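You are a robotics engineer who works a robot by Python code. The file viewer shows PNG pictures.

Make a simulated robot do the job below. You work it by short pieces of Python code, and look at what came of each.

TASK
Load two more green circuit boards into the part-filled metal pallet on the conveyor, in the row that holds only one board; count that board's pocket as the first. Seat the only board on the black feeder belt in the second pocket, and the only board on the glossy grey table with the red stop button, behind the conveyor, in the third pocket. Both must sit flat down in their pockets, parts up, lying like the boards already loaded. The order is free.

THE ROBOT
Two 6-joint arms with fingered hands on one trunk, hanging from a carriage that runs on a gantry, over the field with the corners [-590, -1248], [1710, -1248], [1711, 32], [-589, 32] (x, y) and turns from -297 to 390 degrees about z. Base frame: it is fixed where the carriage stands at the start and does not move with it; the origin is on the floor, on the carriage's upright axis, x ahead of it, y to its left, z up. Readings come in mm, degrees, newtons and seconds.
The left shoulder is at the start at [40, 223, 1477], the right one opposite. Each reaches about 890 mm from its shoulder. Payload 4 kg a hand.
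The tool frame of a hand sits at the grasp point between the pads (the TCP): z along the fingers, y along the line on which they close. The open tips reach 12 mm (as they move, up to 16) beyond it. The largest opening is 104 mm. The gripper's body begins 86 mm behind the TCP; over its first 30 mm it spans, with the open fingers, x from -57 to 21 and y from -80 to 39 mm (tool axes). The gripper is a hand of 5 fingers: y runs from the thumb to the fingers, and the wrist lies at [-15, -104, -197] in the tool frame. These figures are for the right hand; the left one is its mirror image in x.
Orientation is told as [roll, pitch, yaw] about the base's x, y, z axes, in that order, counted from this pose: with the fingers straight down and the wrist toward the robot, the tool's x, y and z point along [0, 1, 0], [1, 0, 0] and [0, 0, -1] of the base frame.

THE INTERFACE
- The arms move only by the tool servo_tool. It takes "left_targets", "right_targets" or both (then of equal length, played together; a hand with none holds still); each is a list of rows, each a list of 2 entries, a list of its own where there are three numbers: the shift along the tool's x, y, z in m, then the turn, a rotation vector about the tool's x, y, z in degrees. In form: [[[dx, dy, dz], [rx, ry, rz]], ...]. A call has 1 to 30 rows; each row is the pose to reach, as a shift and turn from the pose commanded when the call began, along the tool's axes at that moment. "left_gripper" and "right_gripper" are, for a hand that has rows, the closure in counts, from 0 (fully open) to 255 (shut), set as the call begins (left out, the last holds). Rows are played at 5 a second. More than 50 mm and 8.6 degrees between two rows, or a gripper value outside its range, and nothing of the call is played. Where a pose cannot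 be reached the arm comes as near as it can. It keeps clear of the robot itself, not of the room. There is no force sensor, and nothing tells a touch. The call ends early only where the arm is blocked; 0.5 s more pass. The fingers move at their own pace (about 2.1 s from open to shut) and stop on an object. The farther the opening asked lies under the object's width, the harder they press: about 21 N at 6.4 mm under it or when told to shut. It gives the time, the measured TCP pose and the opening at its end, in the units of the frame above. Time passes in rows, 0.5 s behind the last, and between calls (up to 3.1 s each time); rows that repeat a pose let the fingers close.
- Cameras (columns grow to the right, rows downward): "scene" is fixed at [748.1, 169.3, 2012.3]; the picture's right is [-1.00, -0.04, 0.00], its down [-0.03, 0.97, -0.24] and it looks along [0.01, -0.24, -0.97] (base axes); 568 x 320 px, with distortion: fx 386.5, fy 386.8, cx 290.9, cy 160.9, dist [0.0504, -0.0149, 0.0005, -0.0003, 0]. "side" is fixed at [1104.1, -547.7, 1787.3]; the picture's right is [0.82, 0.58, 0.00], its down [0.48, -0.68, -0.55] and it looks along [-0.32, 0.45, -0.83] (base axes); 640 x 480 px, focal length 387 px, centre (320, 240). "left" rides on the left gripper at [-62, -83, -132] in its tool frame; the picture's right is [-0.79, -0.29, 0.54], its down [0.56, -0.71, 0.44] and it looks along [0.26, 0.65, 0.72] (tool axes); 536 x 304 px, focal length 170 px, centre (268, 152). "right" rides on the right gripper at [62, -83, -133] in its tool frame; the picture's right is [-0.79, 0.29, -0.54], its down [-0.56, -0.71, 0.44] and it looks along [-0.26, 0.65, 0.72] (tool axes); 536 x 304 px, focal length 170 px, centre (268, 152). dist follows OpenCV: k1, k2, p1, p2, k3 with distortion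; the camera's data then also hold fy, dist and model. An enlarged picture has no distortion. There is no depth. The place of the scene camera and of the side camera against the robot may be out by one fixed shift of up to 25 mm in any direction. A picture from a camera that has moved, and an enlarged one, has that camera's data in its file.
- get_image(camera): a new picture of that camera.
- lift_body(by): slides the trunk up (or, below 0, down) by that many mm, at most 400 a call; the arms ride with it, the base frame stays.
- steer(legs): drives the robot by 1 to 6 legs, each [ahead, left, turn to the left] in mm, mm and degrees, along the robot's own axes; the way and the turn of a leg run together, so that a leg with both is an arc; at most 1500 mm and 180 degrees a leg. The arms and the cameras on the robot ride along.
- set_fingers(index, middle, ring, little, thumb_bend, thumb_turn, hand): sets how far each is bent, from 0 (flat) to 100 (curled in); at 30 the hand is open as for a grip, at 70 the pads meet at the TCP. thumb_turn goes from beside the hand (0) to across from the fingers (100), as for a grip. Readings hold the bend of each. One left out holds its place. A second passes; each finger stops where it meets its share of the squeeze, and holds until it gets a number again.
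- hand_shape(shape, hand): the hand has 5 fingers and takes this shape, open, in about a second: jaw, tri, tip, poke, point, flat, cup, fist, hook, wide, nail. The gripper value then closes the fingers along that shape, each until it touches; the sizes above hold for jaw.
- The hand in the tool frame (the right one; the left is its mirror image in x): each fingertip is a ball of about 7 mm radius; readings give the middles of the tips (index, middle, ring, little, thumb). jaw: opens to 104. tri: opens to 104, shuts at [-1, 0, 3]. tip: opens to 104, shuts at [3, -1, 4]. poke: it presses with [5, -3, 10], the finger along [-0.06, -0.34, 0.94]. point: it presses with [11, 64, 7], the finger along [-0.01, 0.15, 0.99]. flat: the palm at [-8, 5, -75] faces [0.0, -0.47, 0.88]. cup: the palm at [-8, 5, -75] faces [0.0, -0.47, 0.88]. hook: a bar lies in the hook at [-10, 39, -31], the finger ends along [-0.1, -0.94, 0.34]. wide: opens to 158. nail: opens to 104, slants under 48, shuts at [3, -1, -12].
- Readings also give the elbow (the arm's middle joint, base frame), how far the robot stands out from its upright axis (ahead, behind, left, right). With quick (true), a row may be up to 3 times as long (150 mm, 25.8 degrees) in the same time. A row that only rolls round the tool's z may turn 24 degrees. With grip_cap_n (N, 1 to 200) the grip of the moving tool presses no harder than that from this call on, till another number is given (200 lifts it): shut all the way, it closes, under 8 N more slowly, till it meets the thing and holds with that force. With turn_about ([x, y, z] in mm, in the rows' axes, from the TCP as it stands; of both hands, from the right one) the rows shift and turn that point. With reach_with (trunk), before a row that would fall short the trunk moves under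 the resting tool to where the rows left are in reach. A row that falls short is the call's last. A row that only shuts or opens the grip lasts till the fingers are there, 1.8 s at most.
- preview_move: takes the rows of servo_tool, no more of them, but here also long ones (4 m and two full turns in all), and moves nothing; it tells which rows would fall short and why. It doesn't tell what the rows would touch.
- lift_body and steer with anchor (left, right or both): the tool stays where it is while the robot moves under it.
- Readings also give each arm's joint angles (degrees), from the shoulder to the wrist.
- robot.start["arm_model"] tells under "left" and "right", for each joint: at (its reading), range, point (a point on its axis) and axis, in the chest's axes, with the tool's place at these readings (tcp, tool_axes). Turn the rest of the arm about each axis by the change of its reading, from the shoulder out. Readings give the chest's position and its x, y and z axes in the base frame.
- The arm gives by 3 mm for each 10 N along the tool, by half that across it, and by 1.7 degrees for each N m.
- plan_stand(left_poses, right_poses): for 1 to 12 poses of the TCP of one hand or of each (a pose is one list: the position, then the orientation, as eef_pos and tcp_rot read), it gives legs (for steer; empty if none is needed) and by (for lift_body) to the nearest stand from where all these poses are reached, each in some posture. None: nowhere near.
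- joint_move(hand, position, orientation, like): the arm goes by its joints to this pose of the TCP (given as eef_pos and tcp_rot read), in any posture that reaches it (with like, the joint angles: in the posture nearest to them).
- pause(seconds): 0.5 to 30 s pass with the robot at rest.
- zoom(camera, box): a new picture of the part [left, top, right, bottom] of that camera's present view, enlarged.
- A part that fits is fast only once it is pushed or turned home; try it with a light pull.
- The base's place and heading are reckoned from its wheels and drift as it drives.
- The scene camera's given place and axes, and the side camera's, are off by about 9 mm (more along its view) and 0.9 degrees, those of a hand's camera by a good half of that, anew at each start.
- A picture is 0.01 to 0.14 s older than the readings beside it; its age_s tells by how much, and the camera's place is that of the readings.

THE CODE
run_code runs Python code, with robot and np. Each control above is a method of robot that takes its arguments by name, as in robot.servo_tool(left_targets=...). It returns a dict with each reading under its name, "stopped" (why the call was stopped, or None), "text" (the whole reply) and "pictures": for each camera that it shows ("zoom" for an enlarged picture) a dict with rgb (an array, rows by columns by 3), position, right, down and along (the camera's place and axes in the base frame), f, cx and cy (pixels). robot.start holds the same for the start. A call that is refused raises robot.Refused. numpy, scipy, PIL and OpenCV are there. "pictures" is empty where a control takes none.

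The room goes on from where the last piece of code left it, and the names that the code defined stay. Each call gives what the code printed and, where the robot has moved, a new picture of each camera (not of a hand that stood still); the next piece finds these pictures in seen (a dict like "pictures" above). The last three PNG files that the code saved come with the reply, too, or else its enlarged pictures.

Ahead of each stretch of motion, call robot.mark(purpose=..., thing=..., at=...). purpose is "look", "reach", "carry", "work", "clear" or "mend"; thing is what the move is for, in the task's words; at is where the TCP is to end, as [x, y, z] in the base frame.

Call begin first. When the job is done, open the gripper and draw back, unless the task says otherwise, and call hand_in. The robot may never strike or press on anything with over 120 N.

Request:
begin()

```text
The code runs in /workdir/runs/start0.
clock: 0.0
left_eef_pos: [592.8, 426.5, 1141.6]
left_tcp_rot: [0.1, -0.1, -0.1]
left_width: 103.7
left_shape: jaw
left_bend: [30.0, 30.0, 30.0, 30.0, 30.0, 98.0]
left_fingertips: [[-10.9, 58.7, 3.1], [10.3, 59.3, 4.1], [30.7, 59.3, -0.3], [54.1, 55.2, -18.0], [-0.1, -59.1, 2.6]]
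left_joint angles: [26.1, 25.7, 0.0, 93.4, 25.4, -82.1, 1.5]
left_elbow: [202.3, 372.1, 1210.4]
right_eef_pos: [527.2, -291.5, 1284.3]
right_tcp_rot: [0.0, 0.0, 0.1]
right_width: 103.4
right_shape: jaw
right_bend: [30.0, 30.0, 30.0, 30.0, 30.0, 98.0]
right_fingertips: [[11.1, 57.9, 3.5], [-9.9, 58.7, 3.7], [-31.3, 58.9, 0.3], [-55.2, 55.1, -18.0], [-0.3, -59.0, 2.1]]
right_joint angles: [-32.6, 144.9, 0.0, 125.0, 33.3, -21.3, 115.2]
right_elbow: [216.6, -420.0, 1697.9]
trunk travel left (down, up): [-650.0, 150.0]
robot x, y, heading: [-0.4, -0.3, -0.1]
stands out: [668.0, 94.0, 487.0, 497.0]
chest position: [-0.0, 0.4, 1477.4]
chest axes: [[1.0, 0.0, 0.0], [0.0, 1.0, 0.0], [0.0, 0.0, 1.0]]
at 0 s; pictures: scene, right, left, side
```

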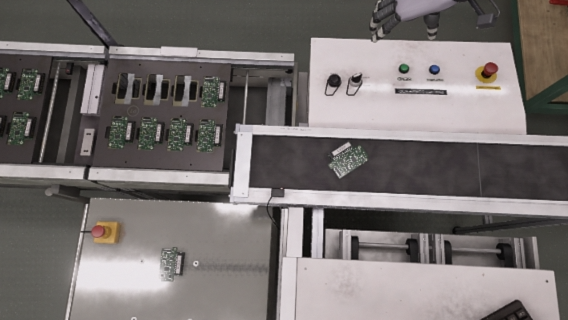

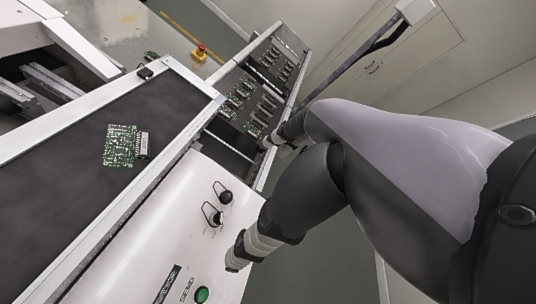

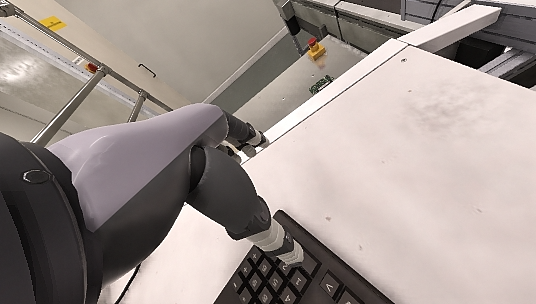

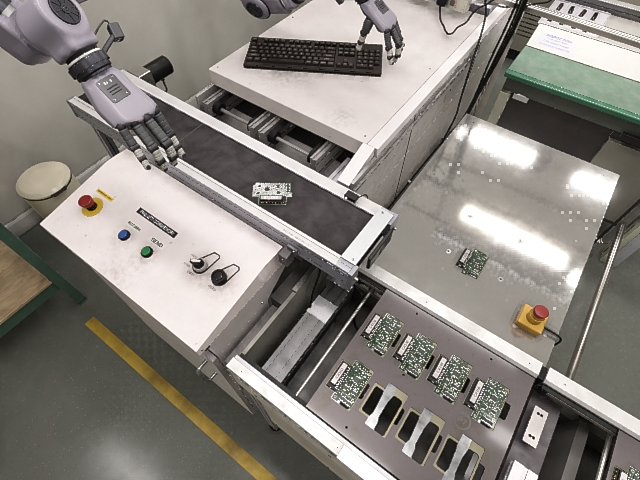

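```python
import json
print(robot.start.keys())
for k,v in robot.start.items():
    if k not in('pictures','text'): print(k,v)
for c,p in robot.start['pictures'].items():
    print(c,{k:(v if k!='rgb' else v.shape) for k,v in p.items()})
z1=robot.zoom(camera='scene',box=[95,60,235,170])
z2=robot.zoom(camera='side',box=[310,290,530,480])
print(z1['text'])
for z in (z1,z2):
  for c,p in z['pictures'].items():
    print(c,{k:(v if k!='rgb' else v.shape) for k,v in p.items()})
```

```text
dict_keys(['stopped', 'text', 'clock', 'left_eef_pos', 'left_tcp_rot', 'left_width', 'left_shape', 'left_bend', 'left_fingertips', 'left_joint angles', 'left_elbow', 'right_eef_pos', 'right_tcp_rot', 'right_width', 'right_shape', 'right_bend', 'right_fingertips', 'right_joint angles', 'right_elbow', 'trunk travel left (down, up)', 'robot x, y, heading', 'stands out', 'chest position', 'chest axes', 'pictures', 'arm_model'])
stopped None
clock 0.0
left_eef_pos [592.8, 426.5, 1141.6]
left_tcp_rot [0.1, -0.1, -0.1]
left_width 103.7
left_shape jaw
left_bend [30.0, 30.0, 30.0, 30.0, 30.0, 98.0]
left_fingertips [[-10.9, 58.7, 3.1], [10.3, 59.3, 4.1], [30.7, 59.3, -0.3], [54.1, 55.2, -18.0], [-0.1, -59.1, 2.6]]
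left_joint angles [26.1, 25.7, 0.0, 93.4, 25.4, -82.1, 1.5]
left_elbow [202.3, 372.1, 1210.4]
right_eef_pos [527.2, -291.5, 1284.3]
right_tcp_rot [0.0, 0.0, 0.1]
right_width 103.4
right_shape jaw
right_bend [30.0, 30.0, 30.0, 30.0, 30.0, 98.0]
right_fingertips [[11.1, 57.9, 3.5], [-9.9, 58.7, 3.7], [-31.3, 58.9, 0.3], [-55.2, 55.1, -18.0], [-0.3, -59.0, 2.1]]
right_joint angles [-32.6, 144.9, 0.0, 125.0, 33.3, -21.3, 115.2]
right_elbow [216.6, -420.0, 1697.9]
trunk travel left (down, up) [-650.0, 150.0]
robot x, y, heading [-0.4, -0.3, -0.1]
stands out [668.0, 94.0, 487.0, 497.0]
chest position [-0.0, 0.4, 1477.4]
chest axes [[1.0, 0.0, 0.0], [0.0, 1.0, 0.0], [0.0, 0.0, 1.0]]
arm_model {'left': {'at': [26.06, 25.65, 0.0, 93.39, 25.4, -82.11, 1.48], 'range': [[-66.0, 170.0], [-23.0, 147.0], [0.0, 0.0], [2.0, 144.0], [-164.0, 164.0], [-115.0, 115.0], [-172.0, 172.0]], 'point': [[40.0, 152.4, 0.0], [40.0, 223.0, 0.0], [80.9, 267.7, -83.6], [203.5, 372.0, -265.4], [303.4, 382.5, -241.0], [488.1, 439.7, -137.8], [521.2, 439.7, -181.8]], 'axis': [[0.0, -1.0, 0.0], [0.8983, 0.0, 0.4393], [0.0, 0.0, 0.0], [0.1902, -0.9014, -0.3889], [-0.8734, 0.0256, -0.4864], [-0.0206, -0.9997, -0.0156], [-0.6019, -0.0001, 0.7986]], 'slides': [False, False, False, False, False, False, False], 'tcp': [592.5, 424.7, -335.1], 'tool_axes': [[0.0, 1.0, 0.0001], [1.0, 0.0, 0.0001], [0.0001, 0.0001, -1.0]]}, 'right': {'at': [-32.63, 144.92, 0.0, 124.99, 33.34, -21.34, 115.15], 'range': [[-66.0, 170.0], [-23.0, 147.0], [0.0, 0.0], [2.0, 144.0], [-164.0, 164.0], [-115.0, 115.0], [-172.0, 172.0]], 'point': [[40.0, -152.3, 0.0], [40.0, -223.0, 0.0], [85.6, -282.3, 71.2], [217.3, -420.8, 220.9], [286.1, -402.4, 145.9], [423.1, -306.7, 4.2], [456.2, -306.6, -39.7]], 'axis': [[0.0, -1.0, 0.0], [-0.8422, 0.0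, 0.5391], [0.0, 0.0, 0.0], [0.3098, 0.8184, 0.484], [0.4371, 0.3295, -0.8369], [0.7229, 0.4249, 0.5448], [0.6018, 0.0002, -0.7986]], 'slides': [False, False, False, False, False, False, False], 'tcp': [527.6, -291.6, -193.0], 'tool_axes': [[0.0, 1.0, 0.0002], [1.0, 0.0, 0.0], [0.0, 0.0002, -1.0]]}}
scene {'position': array([ 748.1,  169.3, 2012.3]), 'right': array([-0.9994, -0.0356,  0.    ]), 'down': array([-0.0345,  0.9691, -0.2441]), 'along': array([ 0.0087, -0.2439, -0.9698]), 'f': 386.5, 'cx': 290.9, 'cy': 160.9, 'fy': 386.8, 'dist': array([ 0.0504, -0.0149,  0.0005, -0.0003,  0.    ]), 'model': 'radial', 'age_s': 0.046, 'rgb': (320, 568, 3)}
right {'position': array([ 444.8, -229.7, 1415.5]), 'right': array([ 0.2886, -0.7892,  0.5422]), 'down': array([-0.7058, -0.558 , -0.4363]), 'along': array([ 0.6469, -0.2568, -0.7181]), 'f': 170.4, 'cx': 268.0, 'cy': 152.0, 'age_s': 0.033, 'rgb': (304, 536, 3)}
left {'position': array([ 509.2,  364.1, 1273.8]), 'right': array([-0.2882, -0.7882, -0.5438]), 'down': array([-0.7062,  0.5585, -0.4352]), 'along': array([ 0.6467,  0.2585, -0.7176]), 'f': 170.4, 'cx': 268.0, 'cy': 152.0, 'age_s': 0.053, 'rgb': (304, 536, 3)}
side {'position': array([1104.1, -547.7, 1787.3]), 'right': array([0.816 , 0.5781, 0.    ]), 'down': array([ 0.4822, -0.6806, -0.5515]), 'along': array([-0.3188,  0.45  , -0.8342]), 'f': 386.6, 'cx': 320.0, 'cy': 240.0, 'age_s': 0.027, 'rgb': (480, 640, 3)}
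2.91 times; it has an f, cx and cy of its own
zoom {'position': array([ 748.1,  169.3, 2012.3]), 'right': array([-0.9994, -0.0356,  0.    ]), 'down': array([-0.0345,  0.9691, -0.2441]), 'along': array([ 0.0087, -0.2439, -0.9698]), 'f': 1125.8, 'cx': 646.9, 'cy': 292.4, 'age_s': 0.046, 'rgb': (319, 568, 3)}
zoom {'position': array([1104.1, -547.7, 1787.3]), 'right': array([0.816 , 0.5781, 0.    ]), 'down': array([ 0.4822, -0.6806, -0.5515]), 'along': array([-0.3188,  0.45  , -0.8342]), 'f': 976.8, 'cx': 67.4, 'cy': -126.3, 'age_s': 0.027, 'rgb': (480, 640, 3)}
at 0 s; pictures: 002_zoom.png, 003_zoom.png
```

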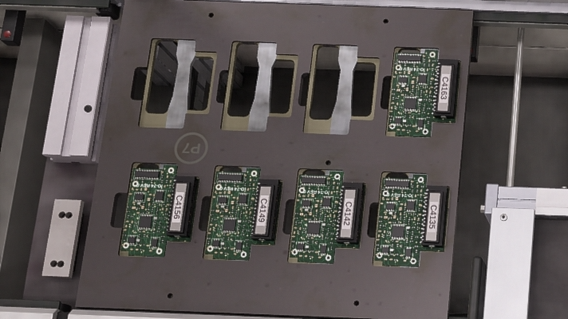

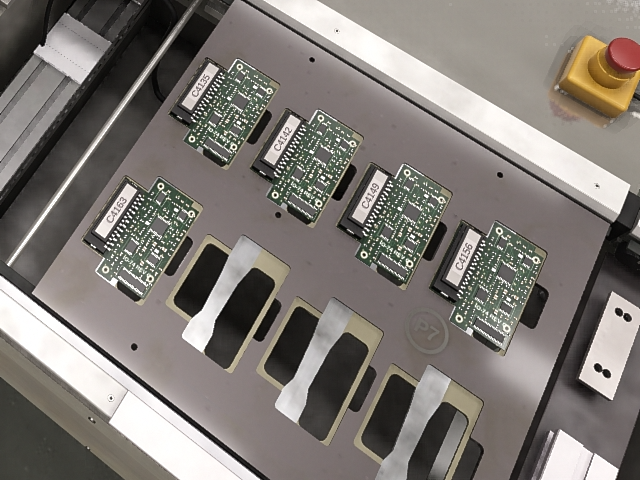

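```python
from PIL import Image
import cv2
Z={}
def zoom(name,cam,box,scale=1):
    z=robot.zoom(camera=cam,box=box)
    p=z['pictures']['zoom']; Z[name]=p
    im=Image.fromarray(np.asarray(p['rgb']).astype(np.uint8))
    if scale!=1: im=im.resize((im.width*scale,im.height*scale),Image.BICUBIC)
    im.save(name+'.png')
    print(name,p['f'],p['cx'],p['cy'],p['rgb'].shape)
    return p
zoom('sc_pock','scene',[138,66,232,119],2)
zoom('sc_belt','scene',[301,134,395,187],2)
zoom('sc_tab','scene',[125,238,219,291],2)
```

```text
sc_pock 2331.5 918.3 569.7 (319, 568, 3)
sc_belt 2331.5 -59.3 161.8 (319, 568, 3)
sc_tab 2331.5 994.1 -459.4 (319, 568, 3)
at 0 s; pictures: sc_pock.png, sc_belt.png, sc_tab.png
```

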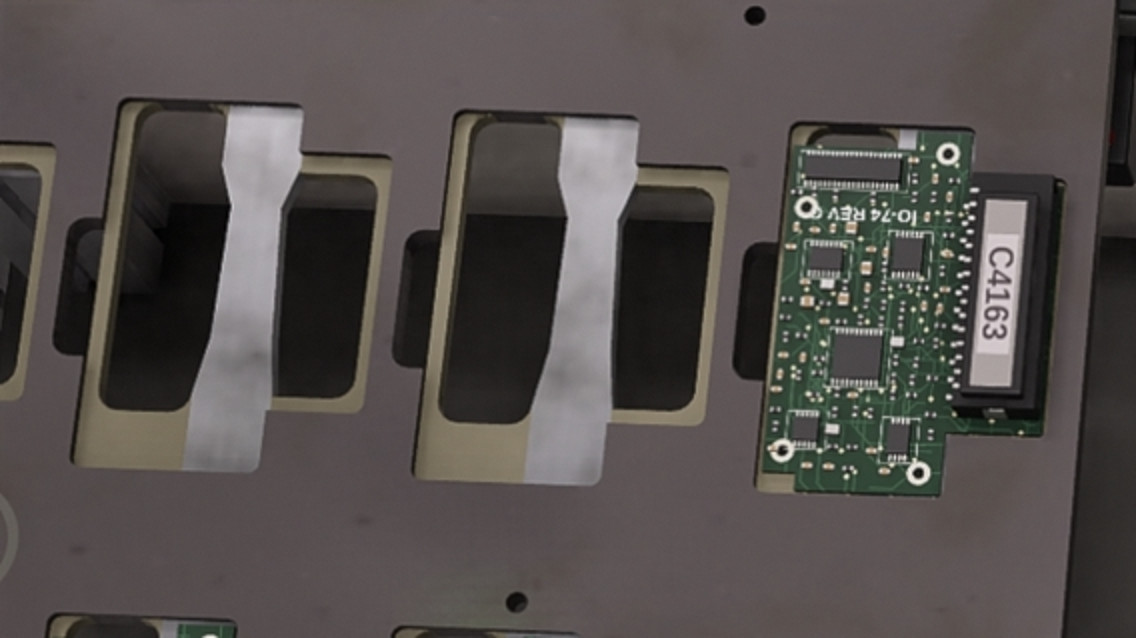

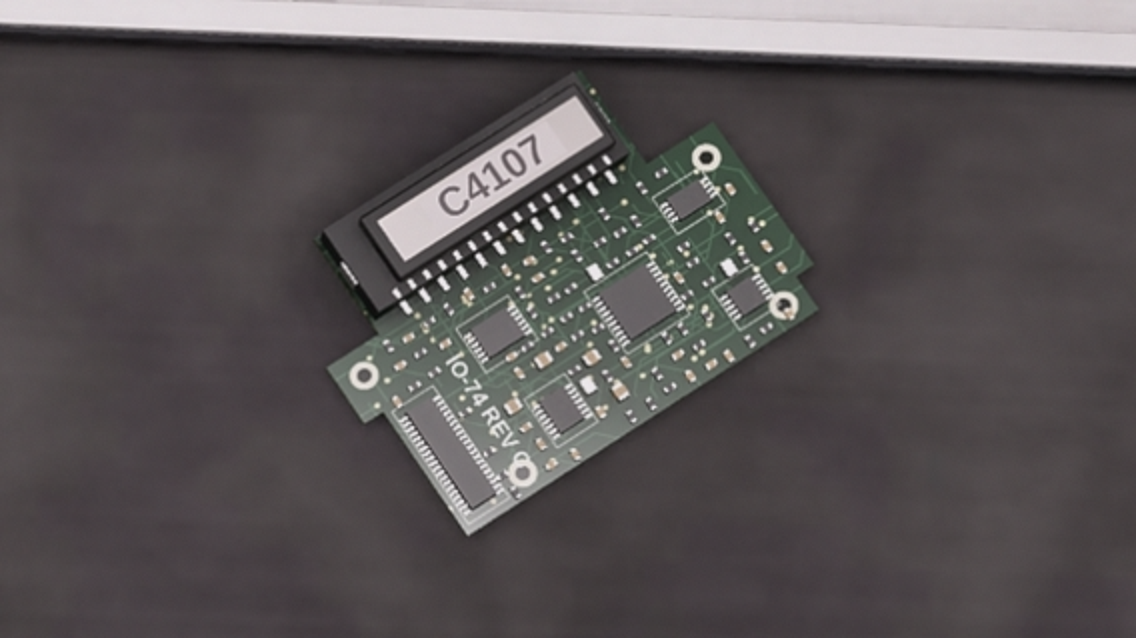

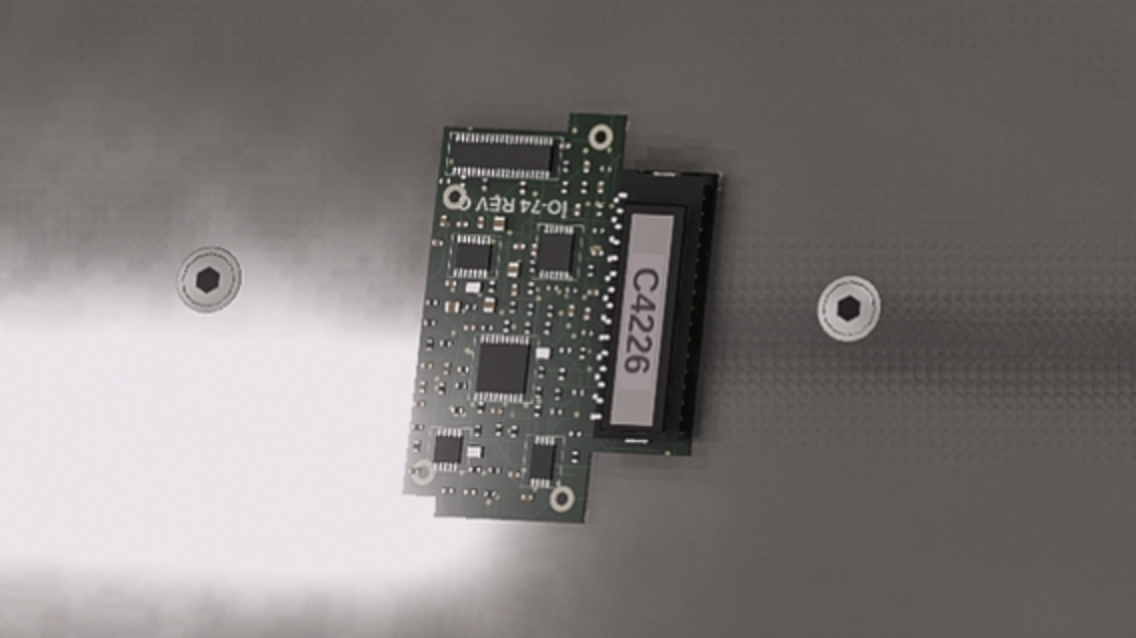

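```python
zoom('si_pock','side',[325,350,445,440],2)
zoom('si_belt','side',[220,153,326,233],2)
zoom('si_tab','side',[420,222,526,302],2)
```

```text
si_pock 2062.1 -26.7 -586.7 (480, 640, 3)
si_belt 2319.9 602.0 522.0 (480, 640, 3)
si_tab 2319.9 -598.0 108.0 (480, 640, 3)
at 0 s; pictures: si_pock.png, si_belt.png, si_tab.png
```

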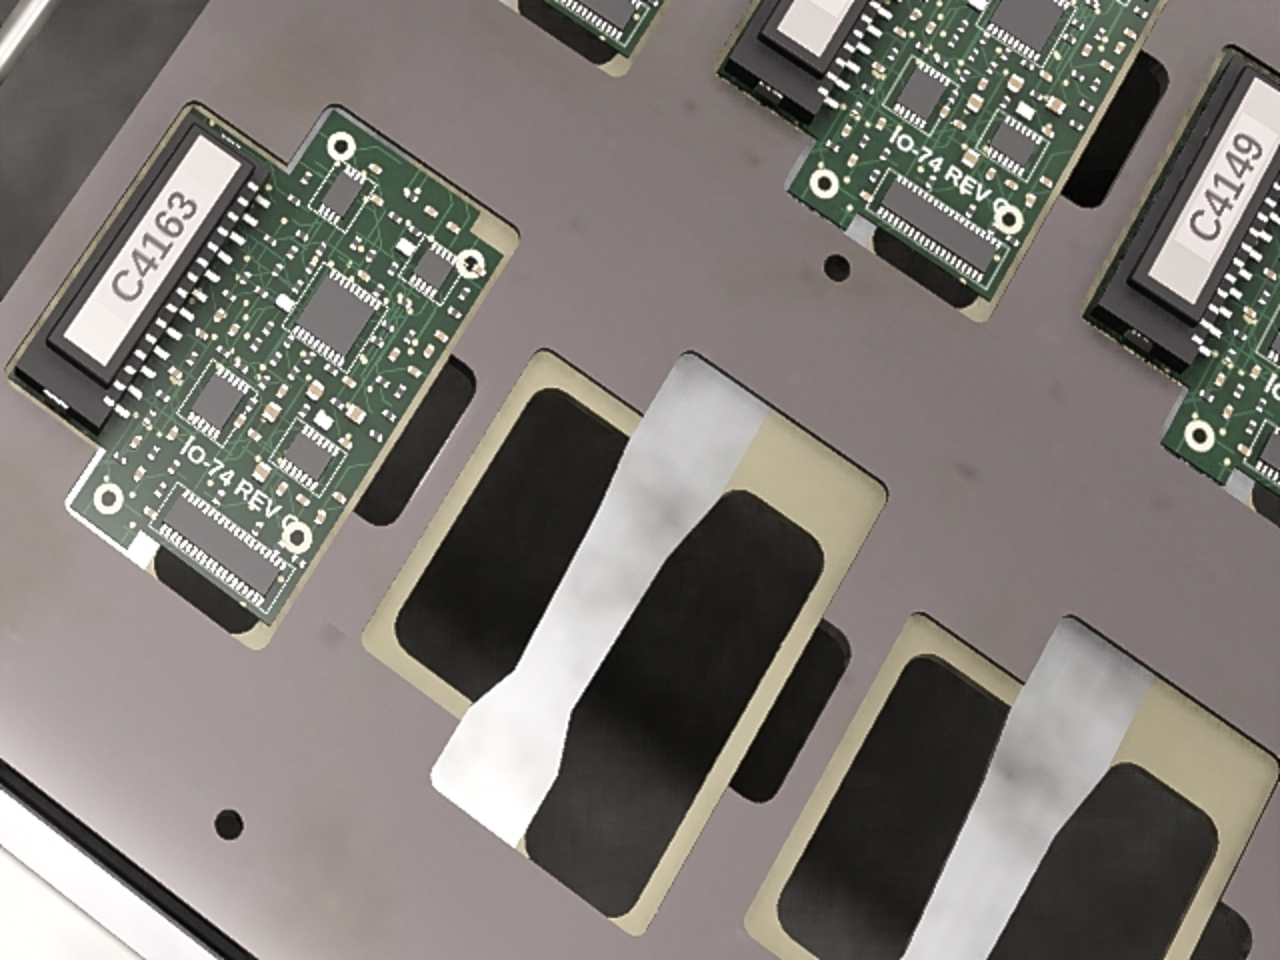

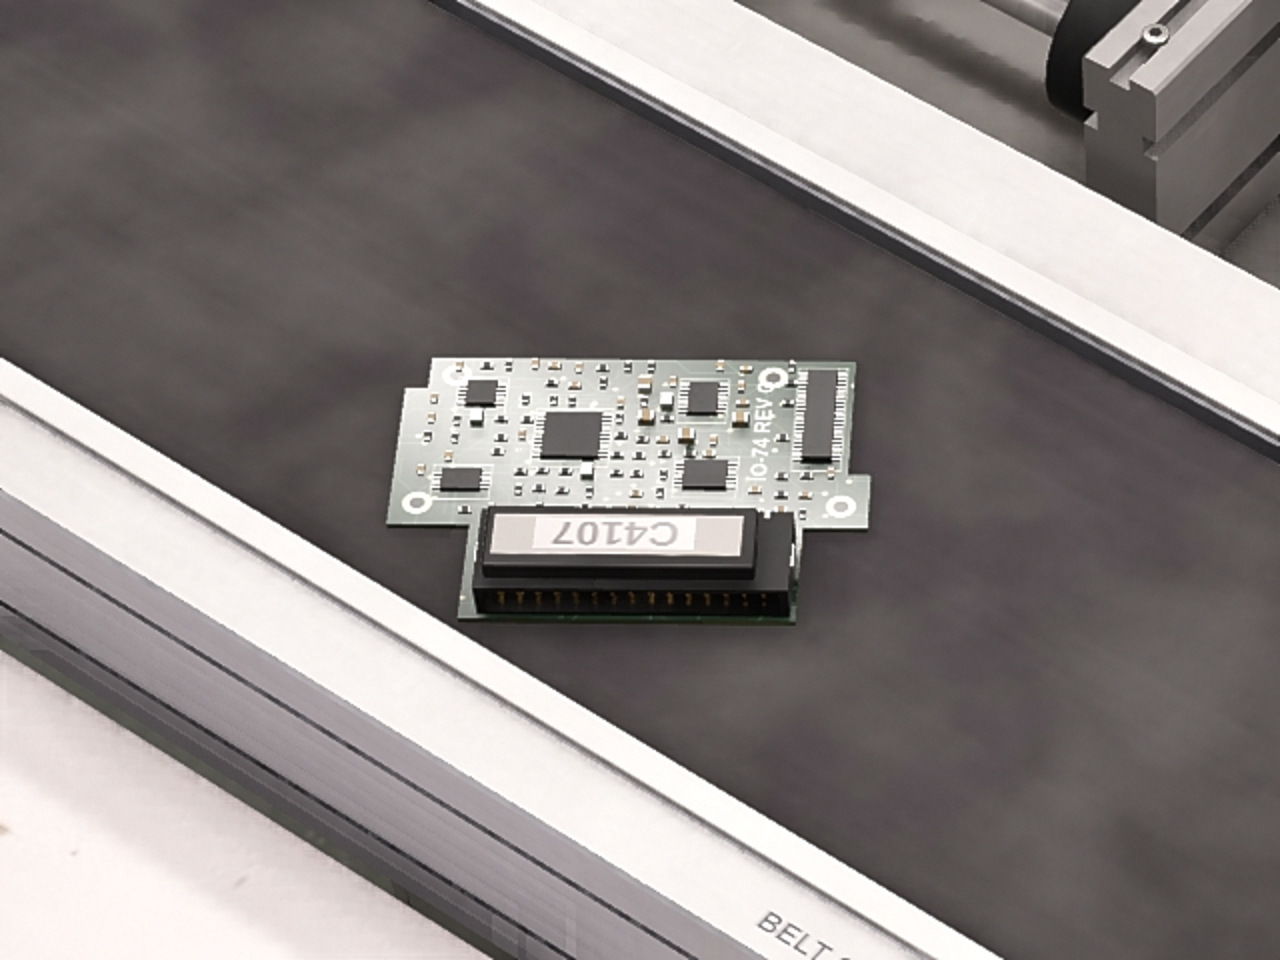

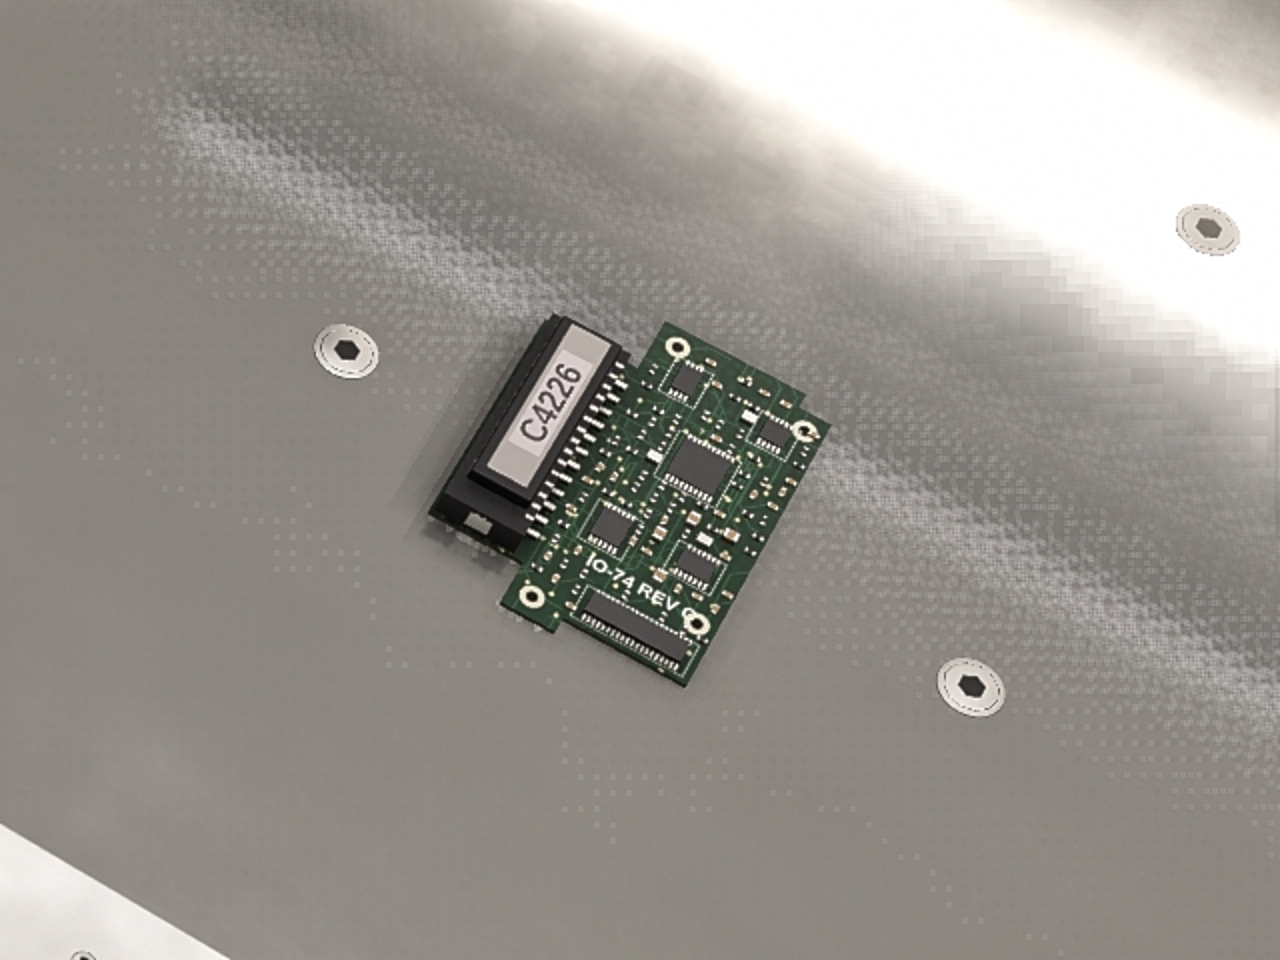

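```python
np.set_printoptions(precision=2,suppress=True,linewidth=150)
def ray(p,u,v,s=1):
    u=(u+0.5)/s-0.5 if False else u/s; v=v/s
    d=np.array(p['along'])+np.array(p['right'])*(u-p['cx'])/p['f']+np.array(p['down'])*(v-p['cy'])/p['f']
    return np.array(p['position'],float),d/np.linalg.norm(d)
def tri(rays):
    A=np.zeros((3,3));b=np.zeros(3)
    for o,d in rays:
        M=np.eye(3)-np.outer(d,d);A+=M;b+=M@o
    x=np.linalg.solve(A,b)
    return x,[np.linalg.norm(np.cross(x-o,d)) for o,d in rays]
obs={'belt':{'sc':[(706,157),(783,305),(364,375),(523,472)],'si':[(416,502),(457,376),(840,506),(773,378)]},
'tab':{'sc':[(562,498),(423,472),(600,137),(455,196)],'si':[(677,347),(804,431),(532,597),(697,624)]},
'pock':{'sc':[(918,473),(782,450),(948,153),(806,207)],'si':[(341,146),(470,261),(108,499),(297,538)]}}
for k,o in obs.items():
    P=[]
    for a,b in zip(o['sc'],o['si']):
        x,e=tri([ray(Z['sc_'+k],*a,2),ray(Z['si_'+k],*b,2)]);P.append(x);print(k,x,np.array(e))
    P=np.array(P);print([round(np.linalg.norm(P[i]-P[j]),1) for i,j in[(0,1),(0,2),(2,3),(1,3),(0,3),(1,2)]])
zoom('r_belt','right',[80,120,170,171],2)
zoom('r_pock','right',[205,85,295,150],2)
zoom('l_tab','left',[275,45,365,105],2)
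```

```text
belt [ 583.18 -120.18 1019.55] [8.38 8.38]
belt [ 566.47  -87.16 1018.87] [8.42 8.42]
belt [ 658.37  -68.32 1019.13] [8.4 8.4]
belt [ 623.64  -47.76 1018.91] [8.53 8.53]
[np.float64(37.0), np.float64(91.3), np.float64(40.4), np.float64(69.4), np.float64(83.0), np.float64(93.8)]
tab [1122.97  246.74  762.87] [11.35 11.35]
tab [1159.54  241.54  762.85] [11.38 11.38]
tab [1122.67  156.11  763.25] [11.17 11.17]
tab [1159.15  172.4   763.41] [11.43 11.43]
[np.float64(36.9), np.float64(90.6), np.float64(40.0), np.float64(69.1), np.float64(82.7), np.float64(93.0)]
pock [1016.05 -288.62  862.17] [9.78 9.78]
pock [1052.38 -293.64  863.12] [9.79 9.79]
pock [1015.41 -380.01  862.92] [9.8 9.8]
pock [1052.28 -363.35  862.74] [9.78 9.78]
[np.float64(36.7), np.float64(91.4), np.float64(40.5), np.float64(69.7), np.float64(83.0), np.float64(94.0)]
r_belt 1014.8 1119.6 190.7 (304, 536, 3)
r_pock 796.9 352.2 313.4 (304, 536, 3)
l_tab 863.4 4.5 542.1 (304, 536, 3)
at 0 s; pictures: r_belt.png, r_pock.png, l_tab.png
```

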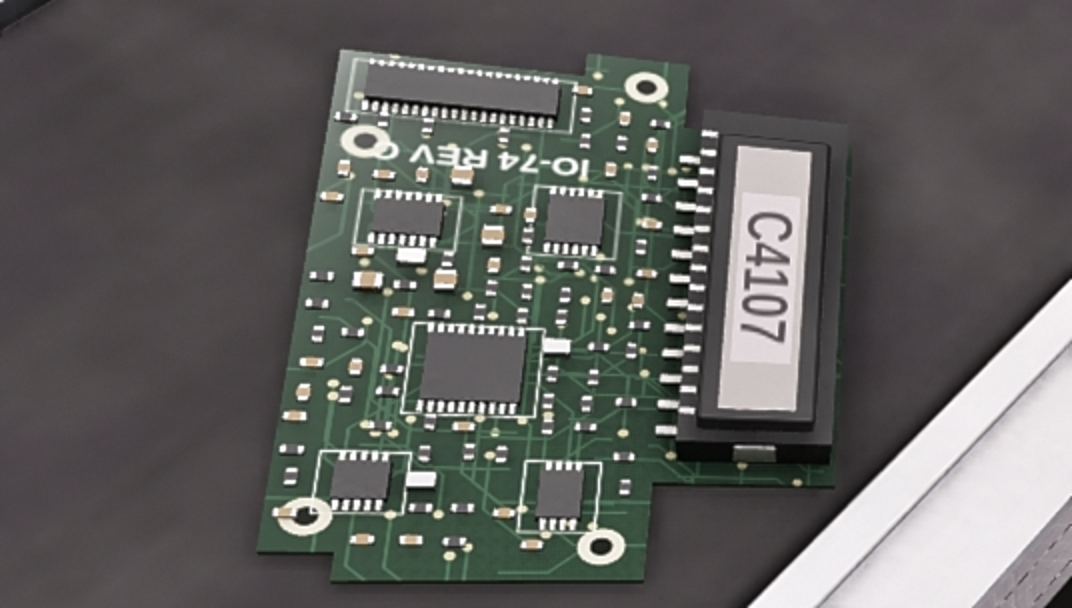

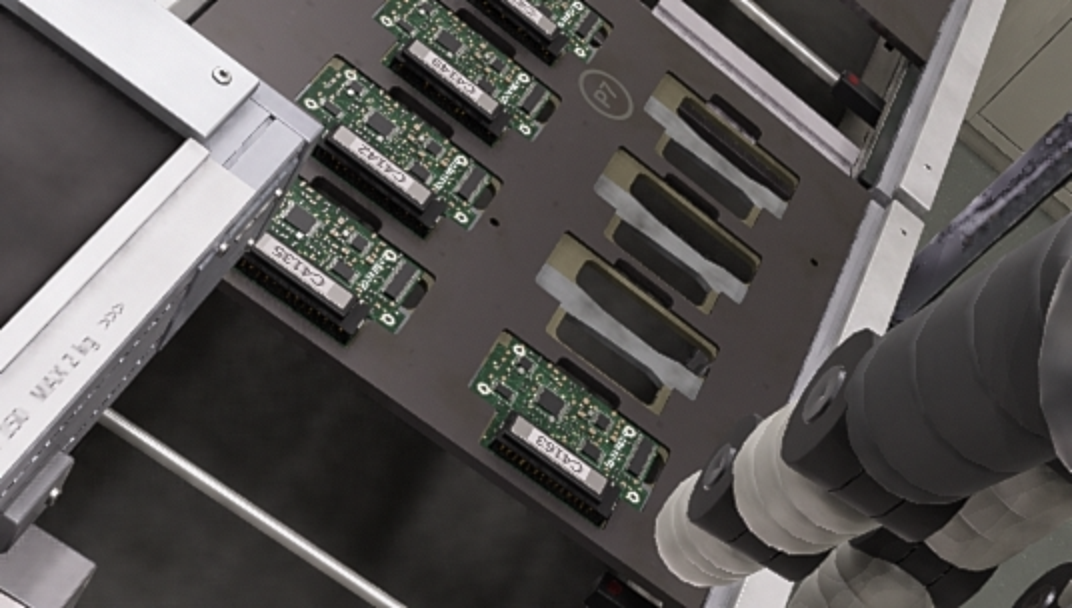

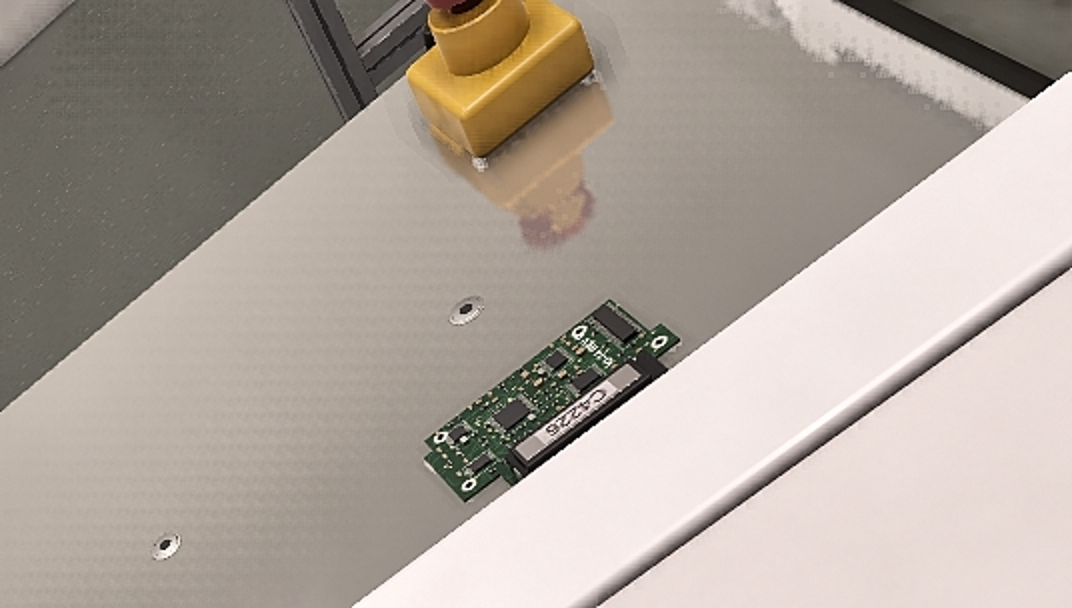

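```python
zoom('si_rh','side',[90,85,210,175],2)
zoom('sc_rh','scene',[360,0,454,53],2)
zoom('si_lh','side',[325,0,431,80],2)
```

```text
si_rh 2062.1 1226.7 826.7 (480, 640, 3)
sc_rh 2338.5 -411.3 964.5 (319, 568, 3)
si_lh 2319.9 -28.0 1440.0 (480, 640, 3)
at 0 s; pictures: si_rh.png, sc_rh.png, si_lh.png
```

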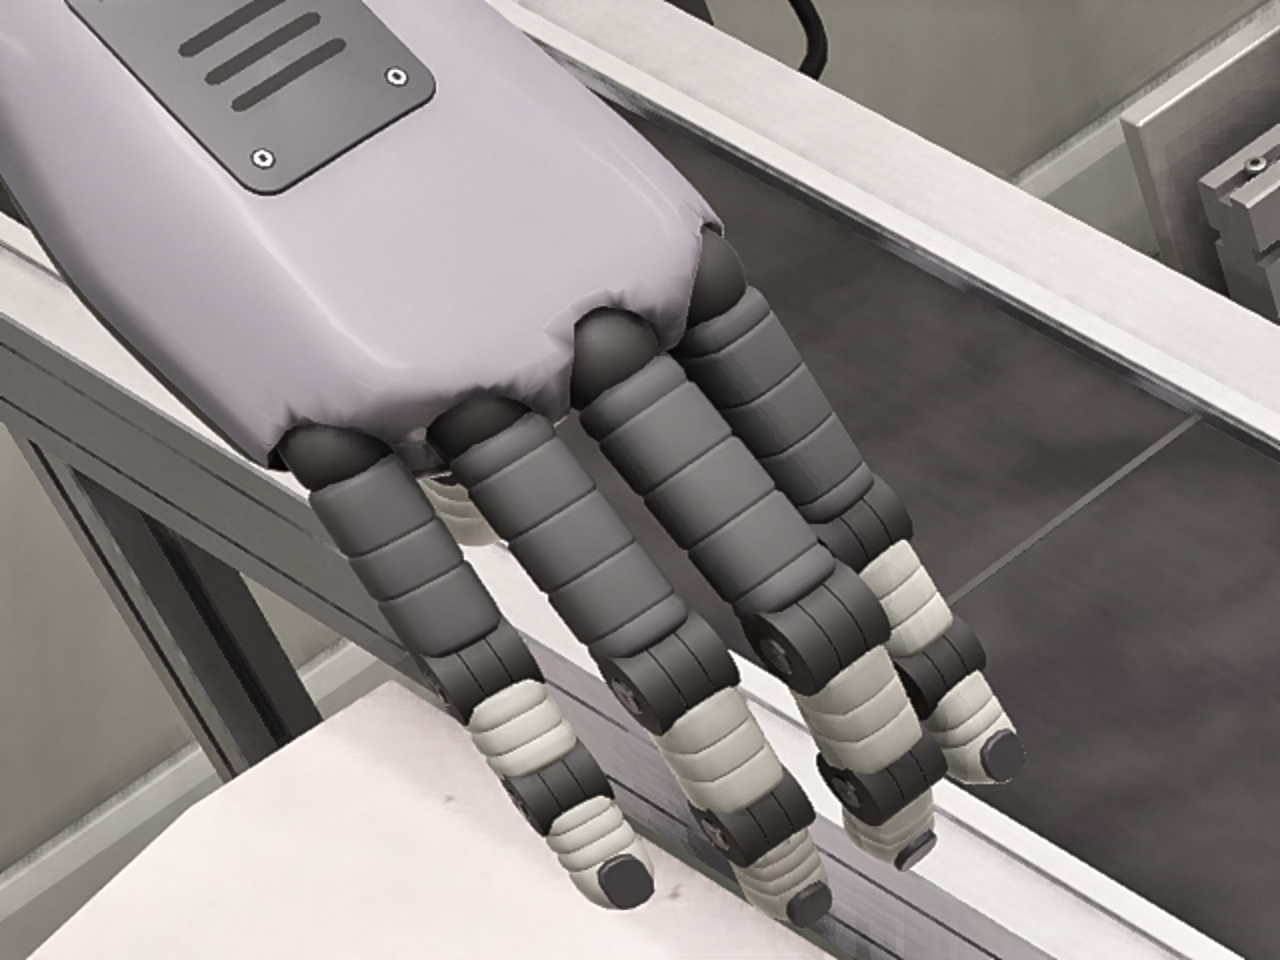

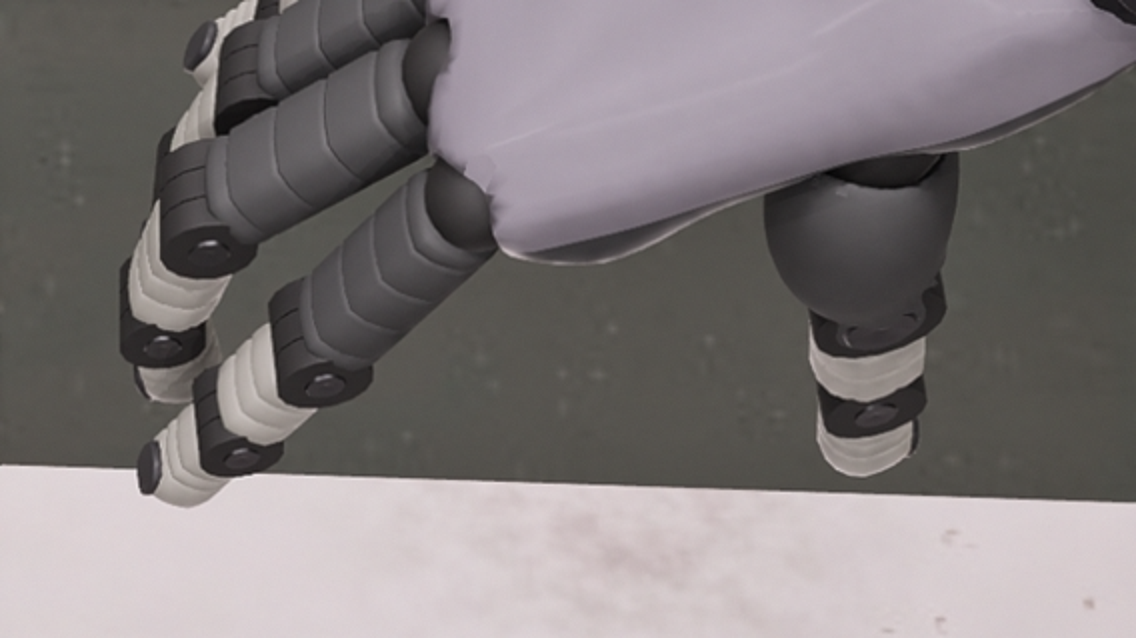

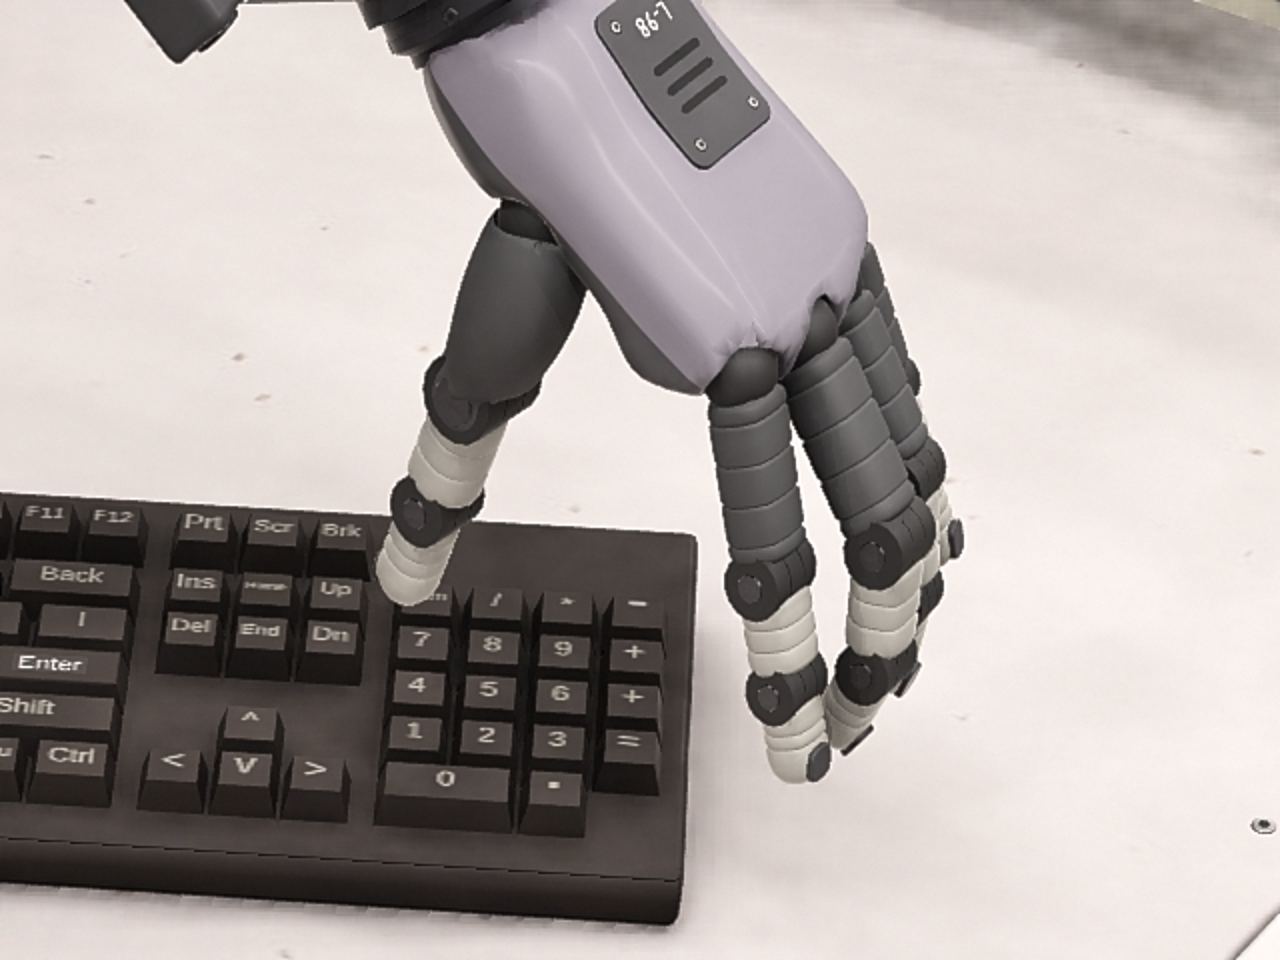

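```python
zoom('r_post','right',[230,0,500,153],2)
for c in ('scene','side'):
    p=robot.start['pictures'][c]
    im=Image.fromarray(np.asarray(p['rgb']).astype(np.uint8)); s=3 if c=='scene' else 2
    im.resize((im.width*s,im.height*s),Image.BICUBIC).save('full_'+c+'.png')
```

```text
r_post 338.3 75.4 301.7 (304, 536, 3)
at 0 s; pictures: r_post.png, full_scene.png, full_side.png
```

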